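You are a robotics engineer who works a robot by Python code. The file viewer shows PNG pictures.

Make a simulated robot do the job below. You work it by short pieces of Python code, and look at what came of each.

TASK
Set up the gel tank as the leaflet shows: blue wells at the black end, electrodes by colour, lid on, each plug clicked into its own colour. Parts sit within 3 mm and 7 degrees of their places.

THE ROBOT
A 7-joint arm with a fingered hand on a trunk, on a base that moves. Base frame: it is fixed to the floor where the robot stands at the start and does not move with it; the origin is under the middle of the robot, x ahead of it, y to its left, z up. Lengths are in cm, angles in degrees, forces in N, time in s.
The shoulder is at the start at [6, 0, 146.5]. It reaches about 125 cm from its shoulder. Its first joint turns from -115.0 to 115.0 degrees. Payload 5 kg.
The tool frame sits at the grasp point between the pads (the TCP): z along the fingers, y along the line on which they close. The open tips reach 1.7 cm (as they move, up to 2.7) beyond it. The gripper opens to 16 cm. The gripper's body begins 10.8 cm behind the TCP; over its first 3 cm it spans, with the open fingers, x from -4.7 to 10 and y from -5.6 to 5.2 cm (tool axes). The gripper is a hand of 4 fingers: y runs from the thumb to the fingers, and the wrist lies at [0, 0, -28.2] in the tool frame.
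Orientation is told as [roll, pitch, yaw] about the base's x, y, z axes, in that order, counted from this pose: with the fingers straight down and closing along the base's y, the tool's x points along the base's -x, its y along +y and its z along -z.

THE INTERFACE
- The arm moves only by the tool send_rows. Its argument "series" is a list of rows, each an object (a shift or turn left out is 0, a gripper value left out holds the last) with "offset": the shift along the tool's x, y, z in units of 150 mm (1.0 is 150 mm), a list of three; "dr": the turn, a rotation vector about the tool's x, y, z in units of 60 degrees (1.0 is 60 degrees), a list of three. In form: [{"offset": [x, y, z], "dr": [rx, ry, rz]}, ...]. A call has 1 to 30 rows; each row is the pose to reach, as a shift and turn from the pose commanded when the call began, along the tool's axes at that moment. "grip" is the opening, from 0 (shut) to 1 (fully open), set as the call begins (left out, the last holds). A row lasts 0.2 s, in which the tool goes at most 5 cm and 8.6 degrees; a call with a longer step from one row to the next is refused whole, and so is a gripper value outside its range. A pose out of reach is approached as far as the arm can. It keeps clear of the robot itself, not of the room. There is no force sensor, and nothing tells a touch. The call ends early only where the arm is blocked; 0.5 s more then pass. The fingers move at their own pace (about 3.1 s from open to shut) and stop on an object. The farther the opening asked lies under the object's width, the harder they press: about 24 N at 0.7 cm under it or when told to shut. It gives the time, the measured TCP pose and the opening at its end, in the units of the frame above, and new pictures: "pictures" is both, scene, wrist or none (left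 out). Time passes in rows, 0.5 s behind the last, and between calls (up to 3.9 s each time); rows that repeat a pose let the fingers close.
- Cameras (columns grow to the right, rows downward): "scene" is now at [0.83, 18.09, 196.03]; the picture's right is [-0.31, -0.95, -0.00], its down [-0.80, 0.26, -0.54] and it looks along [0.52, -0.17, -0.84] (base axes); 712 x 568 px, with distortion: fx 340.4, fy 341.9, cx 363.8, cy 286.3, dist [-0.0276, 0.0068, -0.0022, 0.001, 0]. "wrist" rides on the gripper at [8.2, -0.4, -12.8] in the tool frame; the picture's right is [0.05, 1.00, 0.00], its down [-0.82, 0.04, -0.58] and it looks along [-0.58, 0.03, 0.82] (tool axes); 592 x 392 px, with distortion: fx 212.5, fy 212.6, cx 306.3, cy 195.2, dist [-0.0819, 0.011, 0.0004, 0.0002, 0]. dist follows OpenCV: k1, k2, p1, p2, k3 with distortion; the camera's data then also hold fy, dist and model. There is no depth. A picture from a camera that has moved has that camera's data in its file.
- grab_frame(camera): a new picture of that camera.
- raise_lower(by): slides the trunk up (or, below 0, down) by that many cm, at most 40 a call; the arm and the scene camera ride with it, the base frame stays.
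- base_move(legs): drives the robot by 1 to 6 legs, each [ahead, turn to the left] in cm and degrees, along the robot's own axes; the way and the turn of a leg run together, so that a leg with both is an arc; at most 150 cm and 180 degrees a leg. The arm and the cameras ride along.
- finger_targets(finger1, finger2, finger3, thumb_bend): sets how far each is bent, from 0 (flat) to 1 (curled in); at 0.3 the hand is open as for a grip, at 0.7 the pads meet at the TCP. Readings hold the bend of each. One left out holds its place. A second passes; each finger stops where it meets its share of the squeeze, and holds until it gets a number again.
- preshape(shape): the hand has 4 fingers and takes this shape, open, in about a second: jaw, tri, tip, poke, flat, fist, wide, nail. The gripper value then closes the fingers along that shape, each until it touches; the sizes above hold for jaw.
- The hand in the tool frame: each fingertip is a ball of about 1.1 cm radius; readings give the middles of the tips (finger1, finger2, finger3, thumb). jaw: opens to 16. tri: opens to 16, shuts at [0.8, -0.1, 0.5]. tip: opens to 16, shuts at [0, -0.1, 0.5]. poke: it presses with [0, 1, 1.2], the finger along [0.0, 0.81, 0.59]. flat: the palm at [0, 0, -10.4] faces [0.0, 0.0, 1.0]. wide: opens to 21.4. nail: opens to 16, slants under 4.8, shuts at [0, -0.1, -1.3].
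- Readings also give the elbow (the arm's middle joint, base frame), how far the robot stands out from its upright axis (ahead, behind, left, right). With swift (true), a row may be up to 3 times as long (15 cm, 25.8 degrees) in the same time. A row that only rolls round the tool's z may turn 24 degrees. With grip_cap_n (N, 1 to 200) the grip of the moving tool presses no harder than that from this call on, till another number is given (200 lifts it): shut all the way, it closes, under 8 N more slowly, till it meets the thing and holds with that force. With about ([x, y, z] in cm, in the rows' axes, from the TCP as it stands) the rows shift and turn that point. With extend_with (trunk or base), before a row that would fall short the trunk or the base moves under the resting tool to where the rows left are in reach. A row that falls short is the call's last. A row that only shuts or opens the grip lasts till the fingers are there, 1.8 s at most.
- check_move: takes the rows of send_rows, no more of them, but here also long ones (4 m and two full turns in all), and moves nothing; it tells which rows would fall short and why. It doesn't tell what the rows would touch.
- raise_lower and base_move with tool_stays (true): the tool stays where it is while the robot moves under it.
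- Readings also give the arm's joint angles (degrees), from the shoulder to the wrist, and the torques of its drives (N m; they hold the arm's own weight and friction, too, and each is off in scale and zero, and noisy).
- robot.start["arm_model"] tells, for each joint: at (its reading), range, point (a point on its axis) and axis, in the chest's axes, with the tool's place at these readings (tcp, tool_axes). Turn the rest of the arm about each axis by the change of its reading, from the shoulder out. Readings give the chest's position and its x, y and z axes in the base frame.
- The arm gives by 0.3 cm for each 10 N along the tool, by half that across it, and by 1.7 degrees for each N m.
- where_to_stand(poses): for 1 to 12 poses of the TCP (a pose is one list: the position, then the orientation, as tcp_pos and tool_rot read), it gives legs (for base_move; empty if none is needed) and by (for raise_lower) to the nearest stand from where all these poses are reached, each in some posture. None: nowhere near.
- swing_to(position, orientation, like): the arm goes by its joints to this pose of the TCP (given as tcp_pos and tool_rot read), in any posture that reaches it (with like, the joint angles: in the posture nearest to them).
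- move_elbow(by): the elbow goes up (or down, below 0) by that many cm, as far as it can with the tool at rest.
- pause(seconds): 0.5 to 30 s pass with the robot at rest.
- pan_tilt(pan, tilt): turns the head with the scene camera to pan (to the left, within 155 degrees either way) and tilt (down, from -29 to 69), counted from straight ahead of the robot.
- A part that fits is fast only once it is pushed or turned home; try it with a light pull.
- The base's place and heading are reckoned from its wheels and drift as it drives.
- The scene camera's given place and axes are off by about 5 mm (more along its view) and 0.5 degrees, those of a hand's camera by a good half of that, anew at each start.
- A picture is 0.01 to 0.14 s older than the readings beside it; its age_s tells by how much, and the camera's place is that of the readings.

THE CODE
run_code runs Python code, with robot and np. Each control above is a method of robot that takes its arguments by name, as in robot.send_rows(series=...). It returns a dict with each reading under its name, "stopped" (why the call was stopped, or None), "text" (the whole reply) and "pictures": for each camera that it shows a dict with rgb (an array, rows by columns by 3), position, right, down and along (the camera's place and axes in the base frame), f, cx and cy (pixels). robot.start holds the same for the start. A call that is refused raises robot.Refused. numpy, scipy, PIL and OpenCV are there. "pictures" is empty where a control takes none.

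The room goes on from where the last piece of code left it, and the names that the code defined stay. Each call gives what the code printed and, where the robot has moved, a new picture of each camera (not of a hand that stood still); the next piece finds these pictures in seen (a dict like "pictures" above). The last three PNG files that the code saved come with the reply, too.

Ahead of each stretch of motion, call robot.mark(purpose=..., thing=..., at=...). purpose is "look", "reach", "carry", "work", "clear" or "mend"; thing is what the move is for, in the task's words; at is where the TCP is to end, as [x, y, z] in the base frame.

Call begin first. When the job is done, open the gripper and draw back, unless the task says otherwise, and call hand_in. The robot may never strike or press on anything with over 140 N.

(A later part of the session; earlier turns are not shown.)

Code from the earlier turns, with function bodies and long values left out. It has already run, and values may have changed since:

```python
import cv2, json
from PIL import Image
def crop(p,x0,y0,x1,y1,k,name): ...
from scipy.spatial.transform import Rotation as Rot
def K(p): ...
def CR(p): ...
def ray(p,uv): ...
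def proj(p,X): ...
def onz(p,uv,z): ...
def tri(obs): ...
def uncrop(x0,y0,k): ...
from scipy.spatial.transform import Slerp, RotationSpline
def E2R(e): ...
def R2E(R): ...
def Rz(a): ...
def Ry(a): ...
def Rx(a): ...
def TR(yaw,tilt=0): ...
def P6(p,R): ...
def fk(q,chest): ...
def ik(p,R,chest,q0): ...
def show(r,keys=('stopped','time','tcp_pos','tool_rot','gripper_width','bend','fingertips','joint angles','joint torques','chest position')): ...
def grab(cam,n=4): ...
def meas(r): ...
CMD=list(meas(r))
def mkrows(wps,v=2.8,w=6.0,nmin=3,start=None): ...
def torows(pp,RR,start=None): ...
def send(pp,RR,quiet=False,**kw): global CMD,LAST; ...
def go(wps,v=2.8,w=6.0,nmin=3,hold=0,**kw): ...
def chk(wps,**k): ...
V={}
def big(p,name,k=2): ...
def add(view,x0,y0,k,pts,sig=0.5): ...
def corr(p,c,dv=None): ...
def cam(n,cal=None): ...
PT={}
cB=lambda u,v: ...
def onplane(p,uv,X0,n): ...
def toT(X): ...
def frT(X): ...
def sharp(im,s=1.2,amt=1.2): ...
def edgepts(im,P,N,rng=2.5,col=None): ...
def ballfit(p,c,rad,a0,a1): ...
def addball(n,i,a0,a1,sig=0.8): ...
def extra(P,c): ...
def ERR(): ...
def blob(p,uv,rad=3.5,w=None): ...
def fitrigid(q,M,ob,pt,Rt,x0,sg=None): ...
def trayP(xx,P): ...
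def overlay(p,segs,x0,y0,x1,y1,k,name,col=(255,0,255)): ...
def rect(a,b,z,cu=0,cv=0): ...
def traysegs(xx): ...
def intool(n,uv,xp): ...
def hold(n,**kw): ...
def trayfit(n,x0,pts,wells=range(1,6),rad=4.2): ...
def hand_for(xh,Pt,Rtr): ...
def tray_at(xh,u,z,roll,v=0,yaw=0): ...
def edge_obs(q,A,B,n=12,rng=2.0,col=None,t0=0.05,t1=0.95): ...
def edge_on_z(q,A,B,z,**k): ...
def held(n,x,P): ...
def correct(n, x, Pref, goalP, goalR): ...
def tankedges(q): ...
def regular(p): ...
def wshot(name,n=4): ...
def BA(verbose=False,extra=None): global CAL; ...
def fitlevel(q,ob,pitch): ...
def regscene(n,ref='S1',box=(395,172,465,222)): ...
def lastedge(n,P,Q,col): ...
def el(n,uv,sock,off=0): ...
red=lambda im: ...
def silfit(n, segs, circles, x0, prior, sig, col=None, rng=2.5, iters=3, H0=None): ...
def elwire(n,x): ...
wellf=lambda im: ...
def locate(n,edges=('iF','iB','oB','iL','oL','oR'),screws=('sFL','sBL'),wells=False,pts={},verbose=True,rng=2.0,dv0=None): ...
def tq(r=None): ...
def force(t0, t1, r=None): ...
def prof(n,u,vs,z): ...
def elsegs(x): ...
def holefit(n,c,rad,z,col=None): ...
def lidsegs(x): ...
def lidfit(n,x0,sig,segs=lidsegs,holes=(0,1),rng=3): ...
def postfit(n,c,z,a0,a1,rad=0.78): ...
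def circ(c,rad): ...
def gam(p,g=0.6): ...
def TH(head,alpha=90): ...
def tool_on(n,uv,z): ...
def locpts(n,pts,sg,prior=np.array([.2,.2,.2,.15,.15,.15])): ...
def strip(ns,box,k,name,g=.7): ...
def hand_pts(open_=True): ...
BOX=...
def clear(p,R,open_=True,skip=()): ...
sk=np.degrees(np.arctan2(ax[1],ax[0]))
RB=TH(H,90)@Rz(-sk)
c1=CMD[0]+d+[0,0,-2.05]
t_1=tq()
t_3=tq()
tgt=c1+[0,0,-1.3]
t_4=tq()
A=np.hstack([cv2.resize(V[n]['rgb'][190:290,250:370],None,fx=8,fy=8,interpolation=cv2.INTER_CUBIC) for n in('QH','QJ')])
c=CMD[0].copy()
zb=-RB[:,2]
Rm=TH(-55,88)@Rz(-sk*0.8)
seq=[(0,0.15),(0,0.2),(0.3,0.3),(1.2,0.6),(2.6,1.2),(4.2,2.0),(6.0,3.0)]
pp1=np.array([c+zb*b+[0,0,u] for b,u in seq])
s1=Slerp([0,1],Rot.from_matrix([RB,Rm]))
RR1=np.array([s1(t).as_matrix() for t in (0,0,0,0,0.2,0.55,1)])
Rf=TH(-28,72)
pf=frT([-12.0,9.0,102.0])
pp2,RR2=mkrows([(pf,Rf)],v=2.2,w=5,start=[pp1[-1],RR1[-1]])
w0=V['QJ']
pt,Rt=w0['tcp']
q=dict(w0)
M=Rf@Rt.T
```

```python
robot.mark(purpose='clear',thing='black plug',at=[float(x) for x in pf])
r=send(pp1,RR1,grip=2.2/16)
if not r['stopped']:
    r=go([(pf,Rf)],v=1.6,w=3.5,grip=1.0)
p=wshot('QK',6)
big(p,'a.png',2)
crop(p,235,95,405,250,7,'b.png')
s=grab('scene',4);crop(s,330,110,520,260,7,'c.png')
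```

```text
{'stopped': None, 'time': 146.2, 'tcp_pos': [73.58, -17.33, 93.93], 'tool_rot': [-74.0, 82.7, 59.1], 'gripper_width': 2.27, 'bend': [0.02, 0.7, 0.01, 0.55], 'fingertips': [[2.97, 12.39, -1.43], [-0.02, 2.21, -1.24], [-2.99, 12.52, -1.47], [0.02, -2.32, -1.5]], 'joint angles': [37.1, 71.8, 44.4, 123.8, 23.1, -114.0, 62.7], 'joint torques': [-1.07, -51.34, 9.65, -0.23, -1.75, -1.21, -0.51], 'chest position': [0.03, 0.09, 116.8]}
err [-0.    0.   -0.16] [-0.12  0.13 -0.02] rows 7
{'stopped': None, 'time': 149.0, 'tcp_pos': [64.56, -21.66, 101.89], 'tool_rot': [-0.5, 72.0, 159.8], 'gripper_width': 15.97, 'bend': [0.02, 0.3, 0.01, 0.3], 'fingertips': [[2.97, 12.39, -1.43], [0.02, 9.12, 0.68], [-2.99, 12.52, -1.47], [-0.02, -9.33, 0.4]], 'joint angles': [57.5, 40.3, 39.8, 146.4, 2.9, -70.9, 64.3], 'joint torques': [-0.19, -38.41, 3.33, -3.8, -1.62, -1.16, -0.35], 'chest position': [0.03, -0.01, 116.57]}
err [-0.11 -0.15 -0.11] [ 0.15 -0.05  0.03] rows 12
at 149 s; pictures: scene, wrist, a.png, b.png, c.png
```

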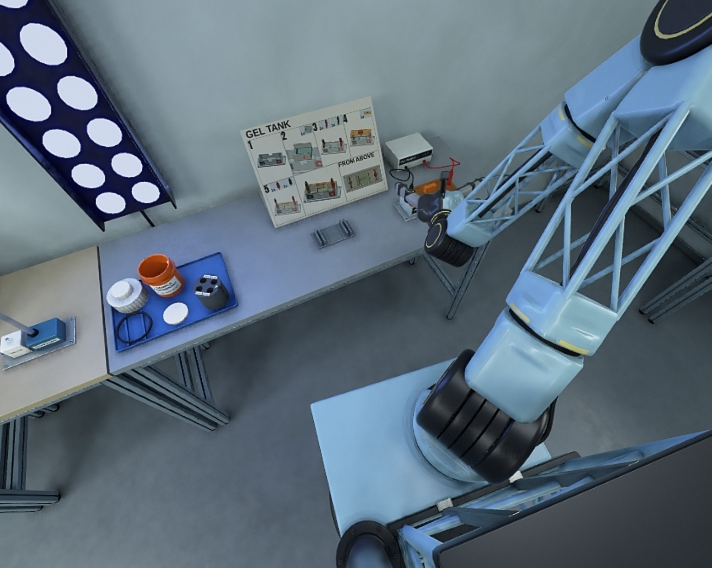

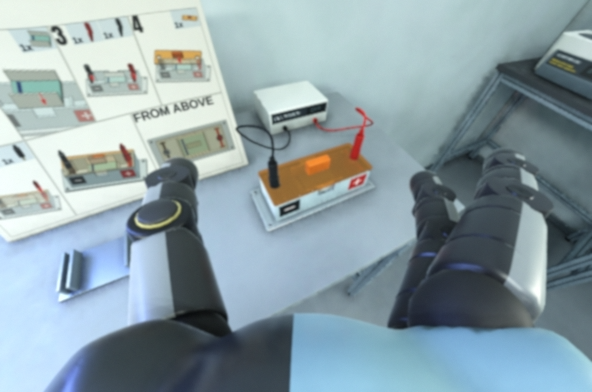

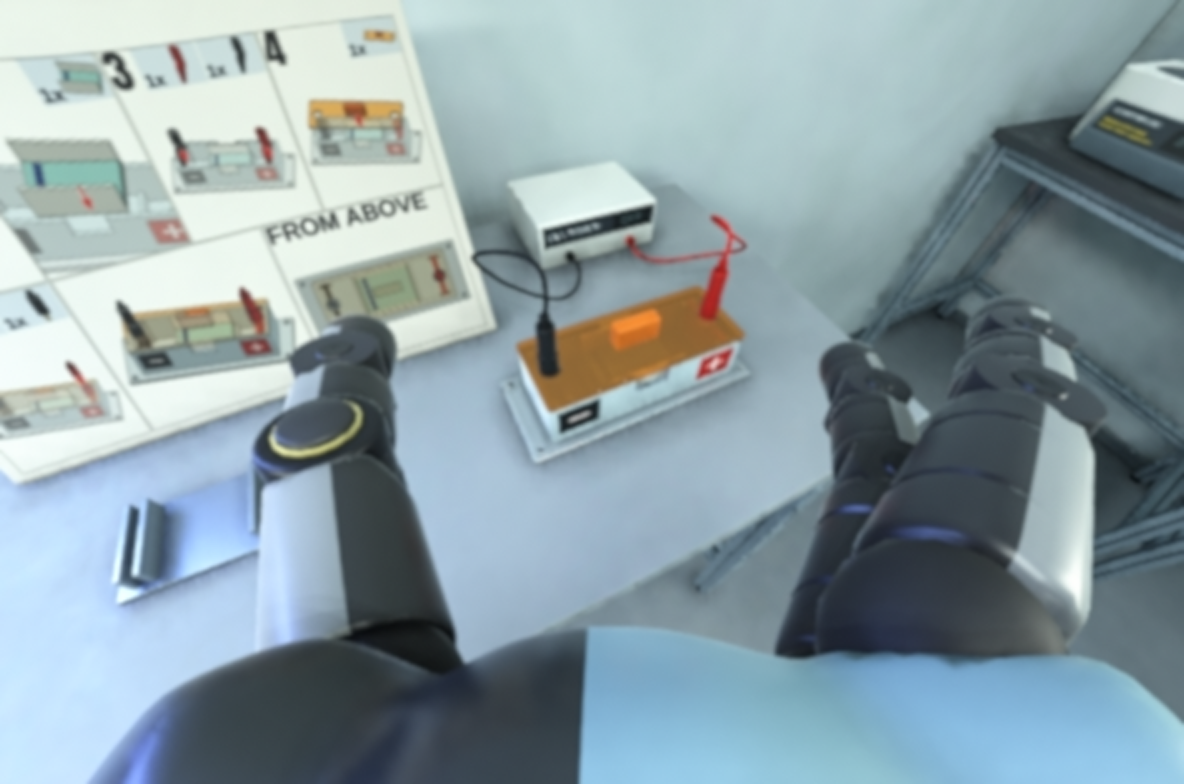

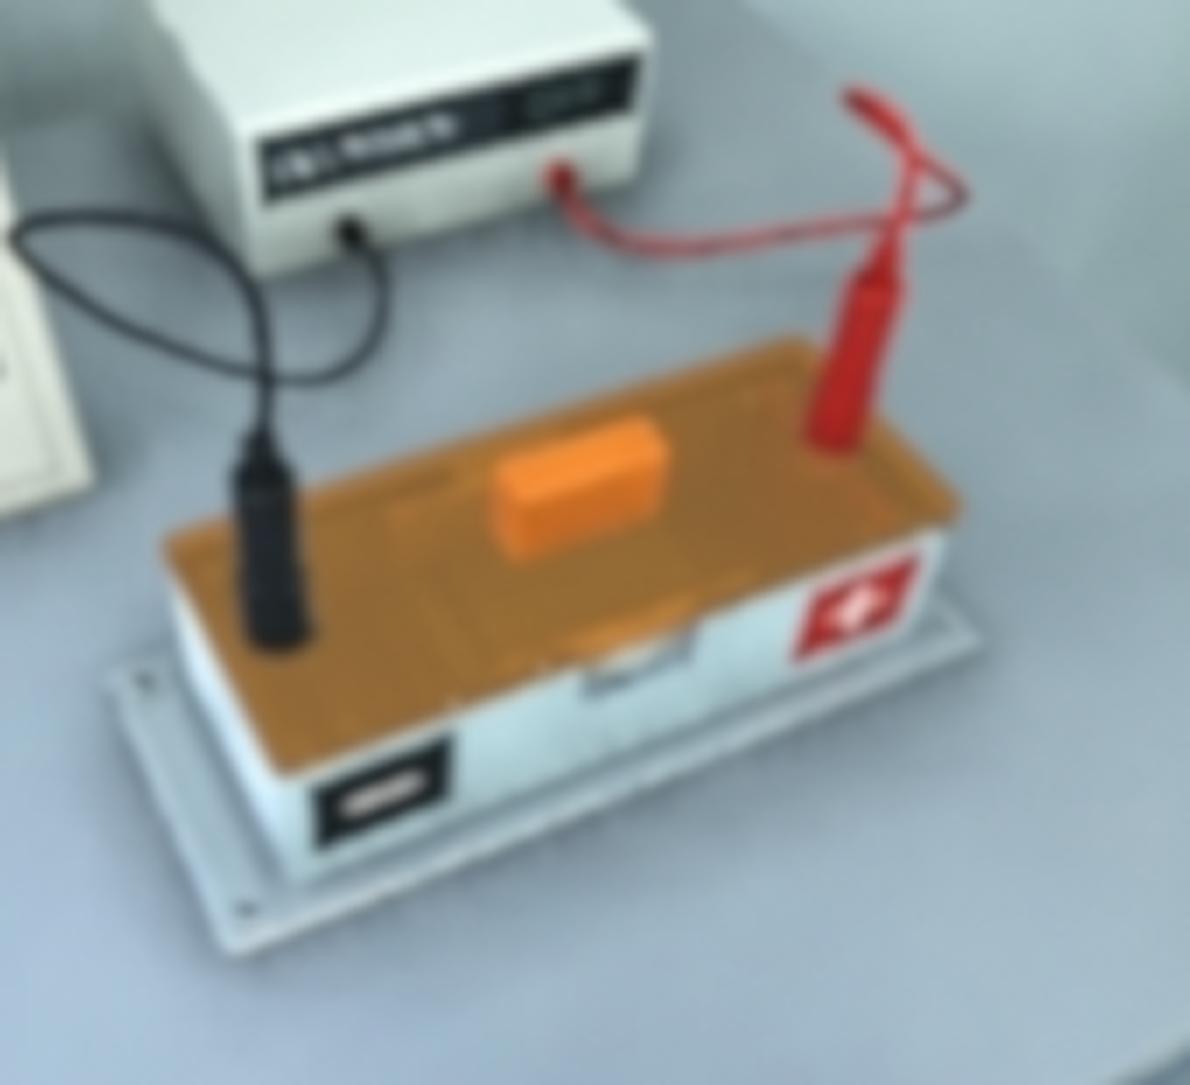

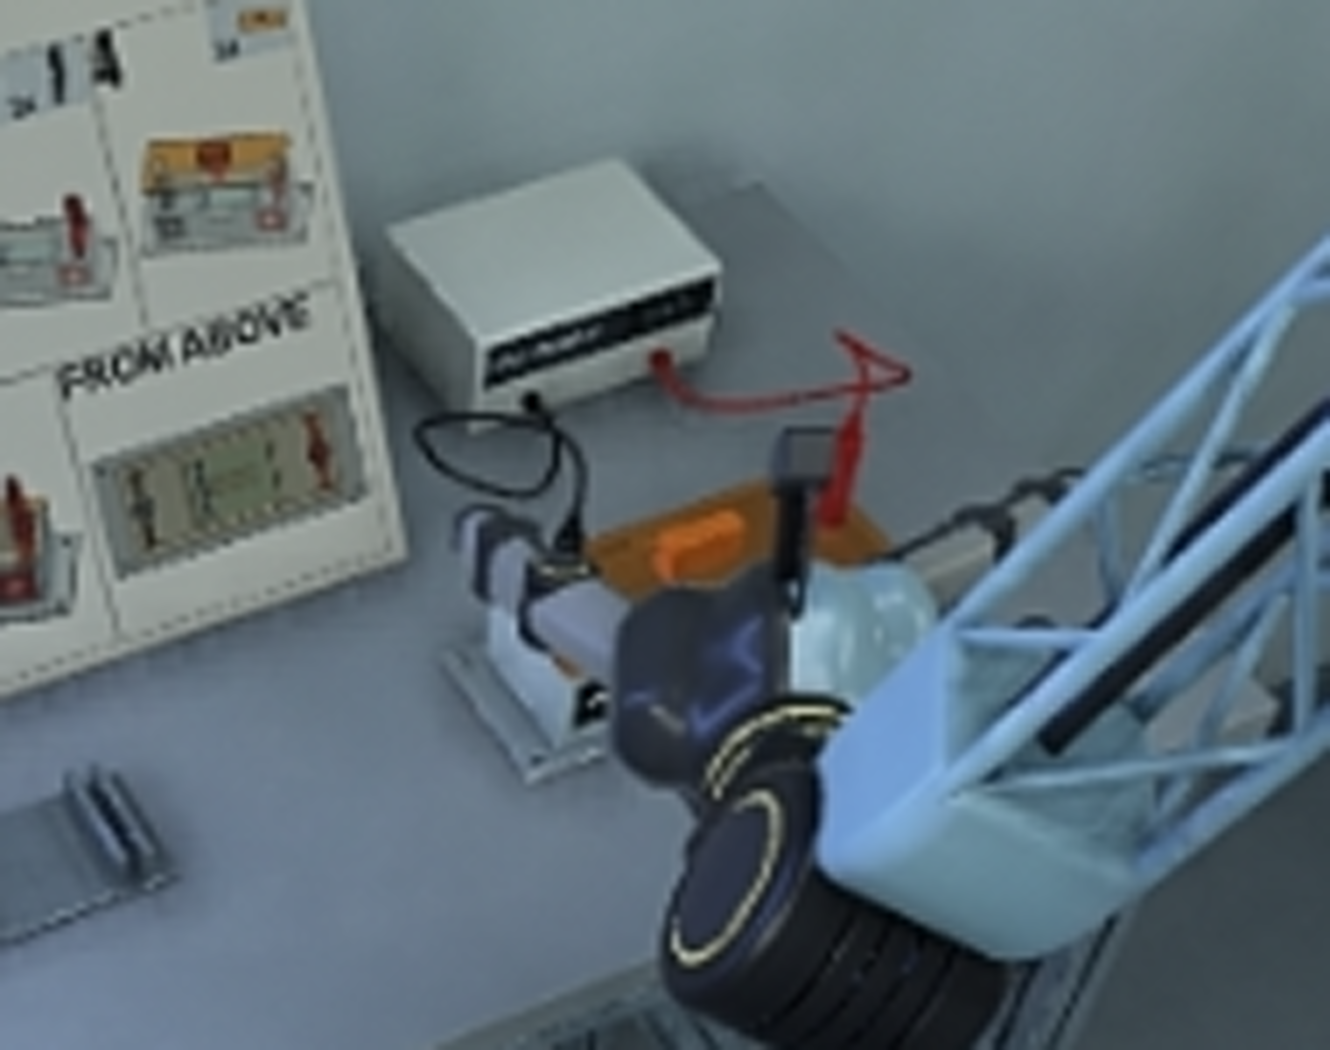

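```python
u7=uncrop(235,95,7)
locpts('QK',{'sBL':u7(145,680),'sFL':u7(245,908),'sFR':u7(945,630),'labB':u7(382,793),'labR':u7(857,607),'psuR':u7(560,180),'psuB':u7(350,232)},{'psuR':1,'psuB':1,'sFR':1})
q=cam('QK')
segs=[[frT([a,b,87.8]) for a,b in [(-3.7,-9.3),(3.7,-9.3),(3.7,9.15),(-3.7,9.15),(-3.7,-9.3)]]]
for u_,v_ in [(-0.04,7.52),(0.05,-7.65)]:
    segs+= [circ(frT([u_,v_,87.8]),0.75),circ(frT([u_,v_,89.5]),0.72),circ(frT([u_,v_,92.5]),0.65),[frT([u_,v_,87.8]),frT([u_,v_,93.5])]]
overlay(q,segs,245,120,385,240,10,'a.png',(0,255,0))
s0=robot.start['pictures']['scene']
ref=V['S1'] if 'S1' in V else s0
A=np.vstack([cv2.resize(x['rgb'][70:370,0:520],None,fx=2.5,fy=2.5,interpolation=cv2.INTER_CUBIC) for x in (ref,s)]);Image.fromarray(A).save('b.png')
print(ref['position'],s['position'])
im=V['QK']['rgb'][150:215,262:365].astype(float);g=im[...,1]-0*im[...,2]
lo,hi=85,125
Image.fromarray(cv2.resize(np.clip((im-[115,80,30])*5+20,0,255).astype(np.uint8),None,fx=12,fy=12,interpolation=cv2.INTER_CUBIC)).save('c.png')
```

```text
QK dv [ 0.03 -0.03  0.02 -0.02 -0.01  0.01] sd [0.1  0.08 0.13] res [-0.49  0.15  0.45  0.31 -0.16 -0.57  0.1  -0.34 -0.2   0.09  0.29 -0.33  0.23  0.21]
[  0.83  18.08 166.27] [  0.85  18.1  166.1 ]
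at 149 s; pictures: a.png, b.png, c.png
```

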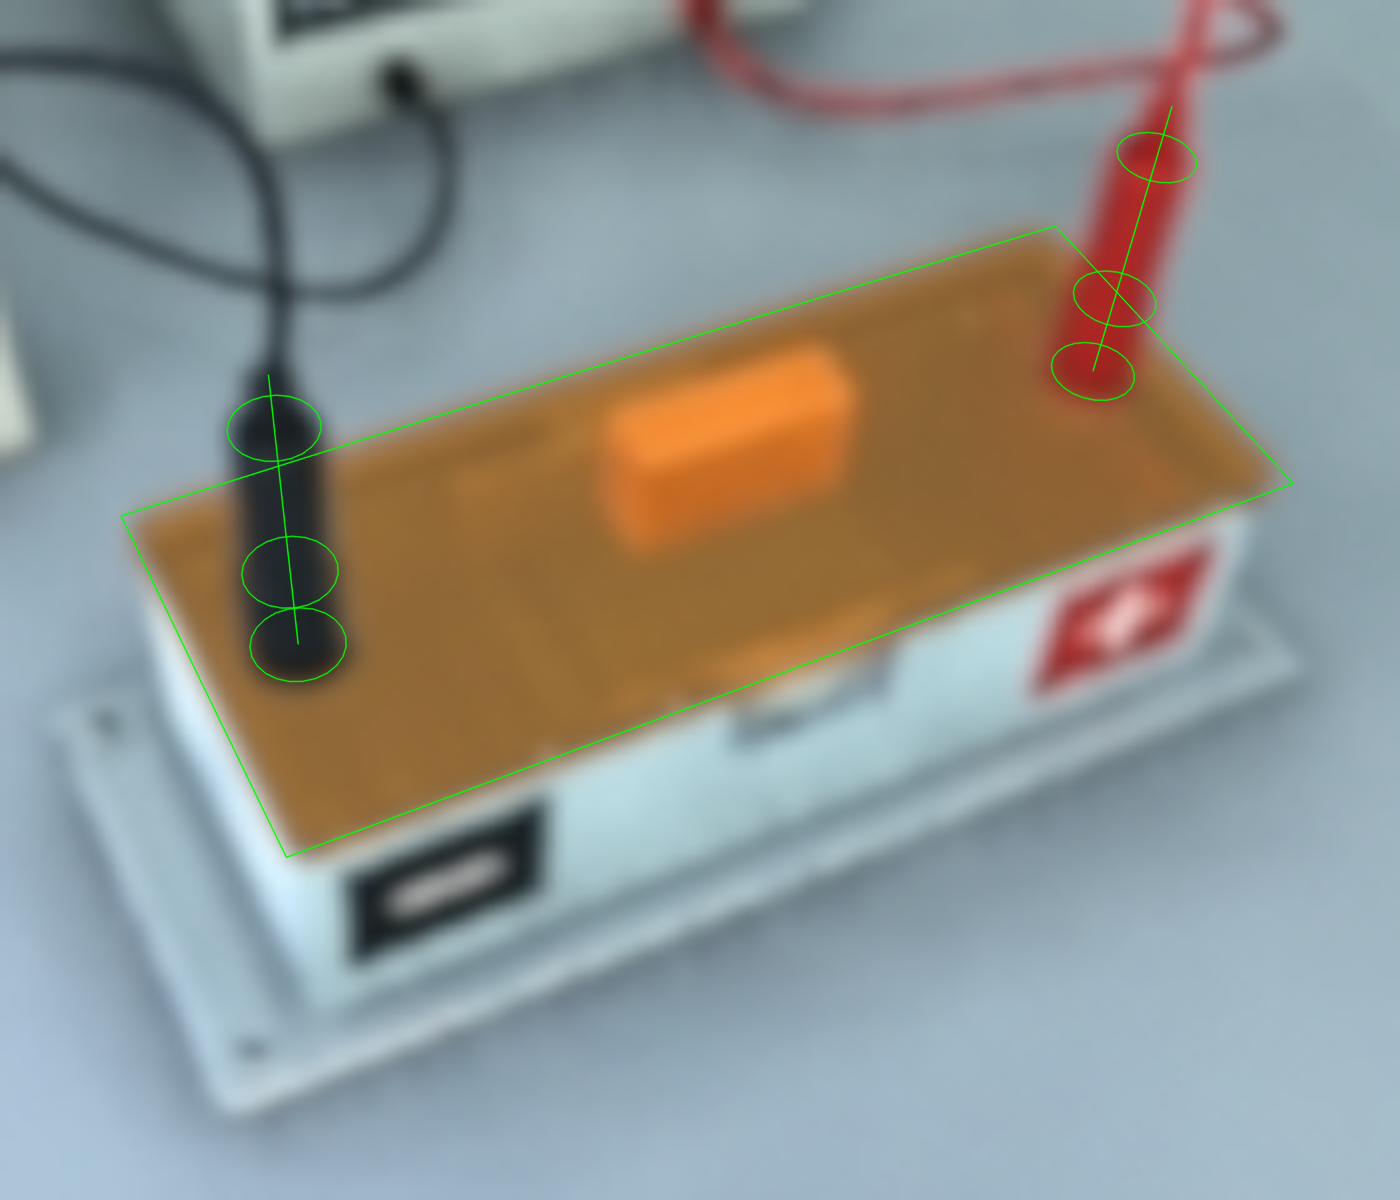

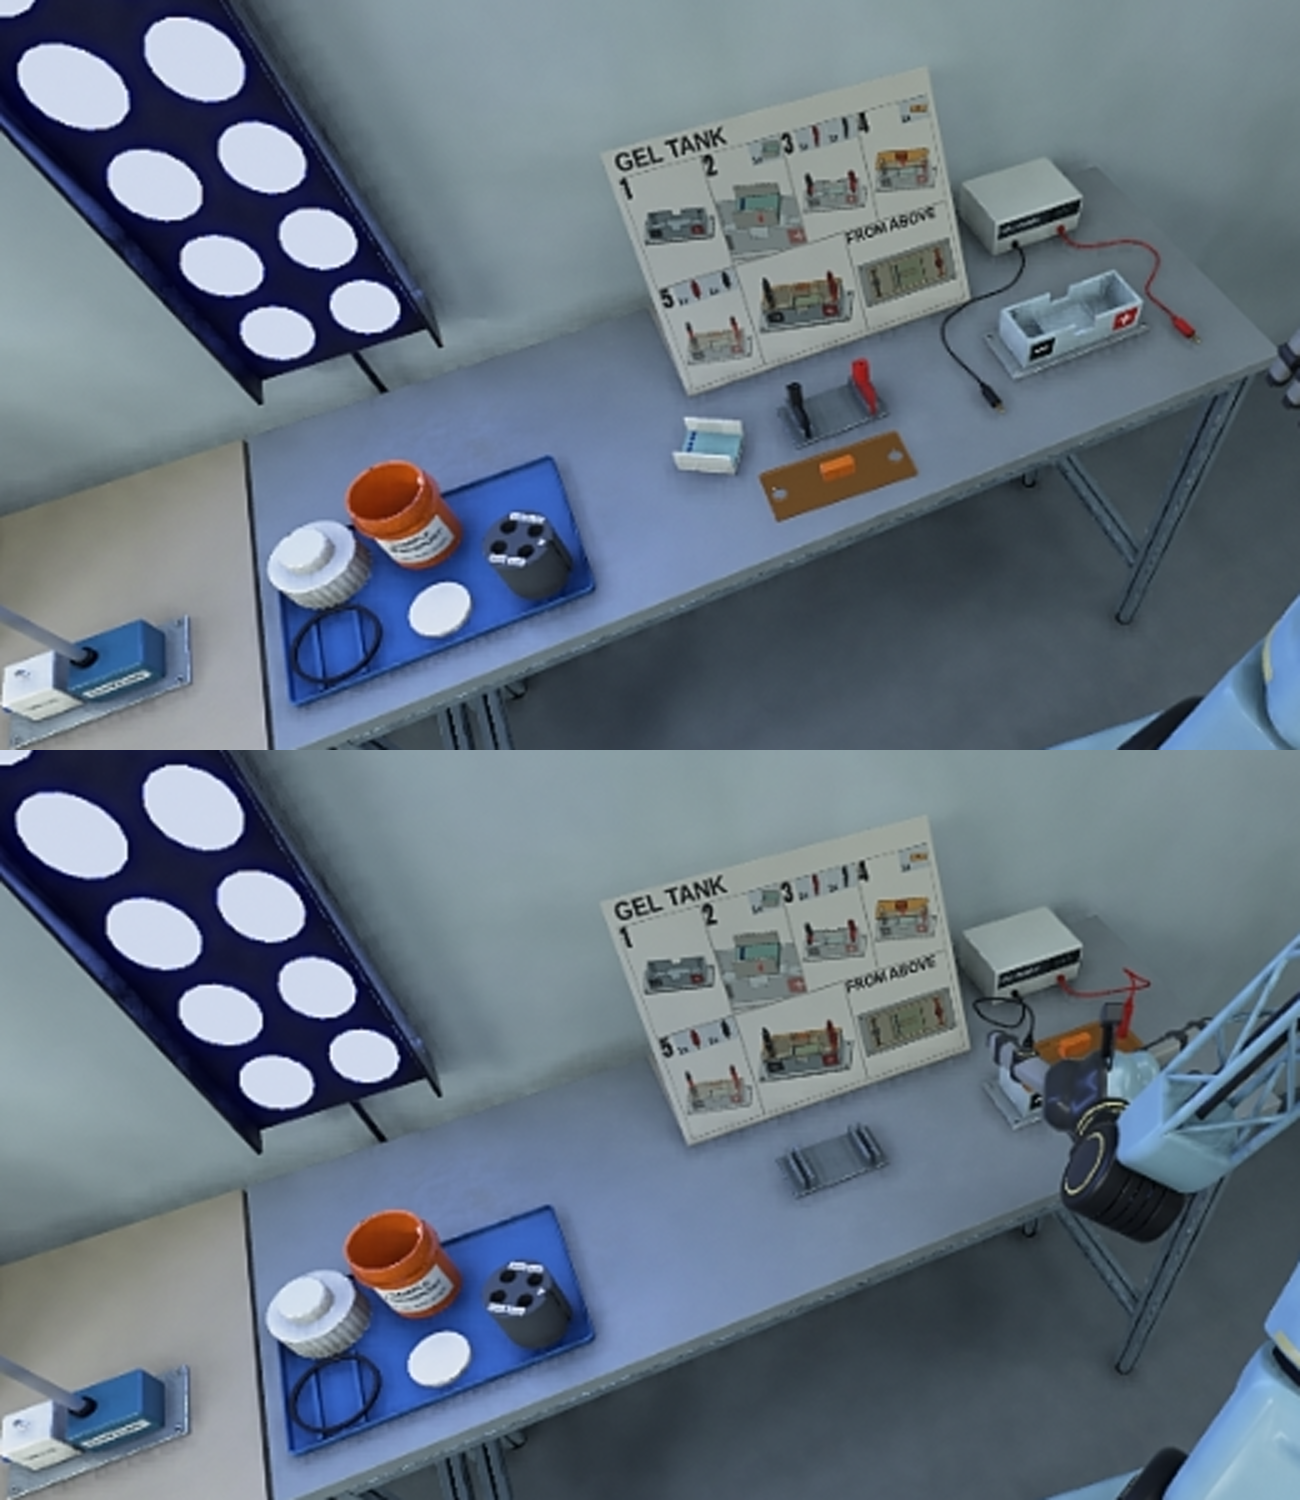

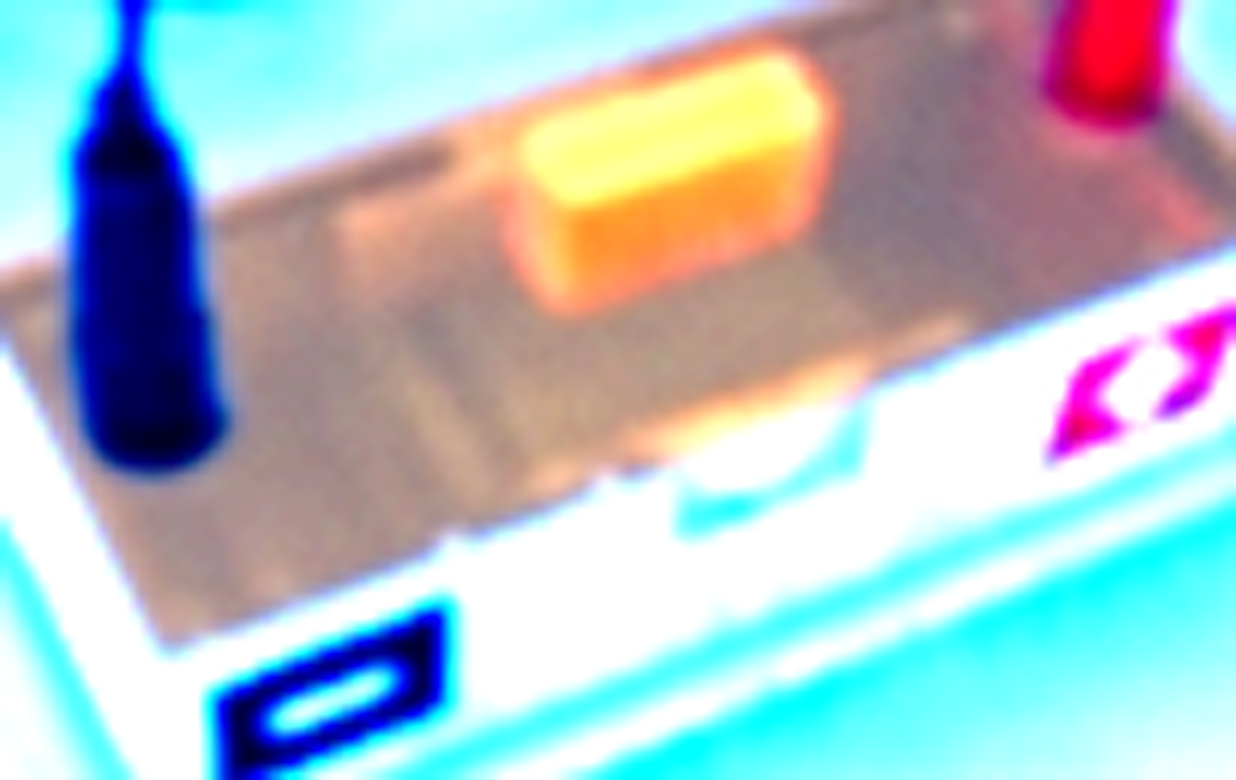

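Request:
hand_in()

```text
Handed in.
```

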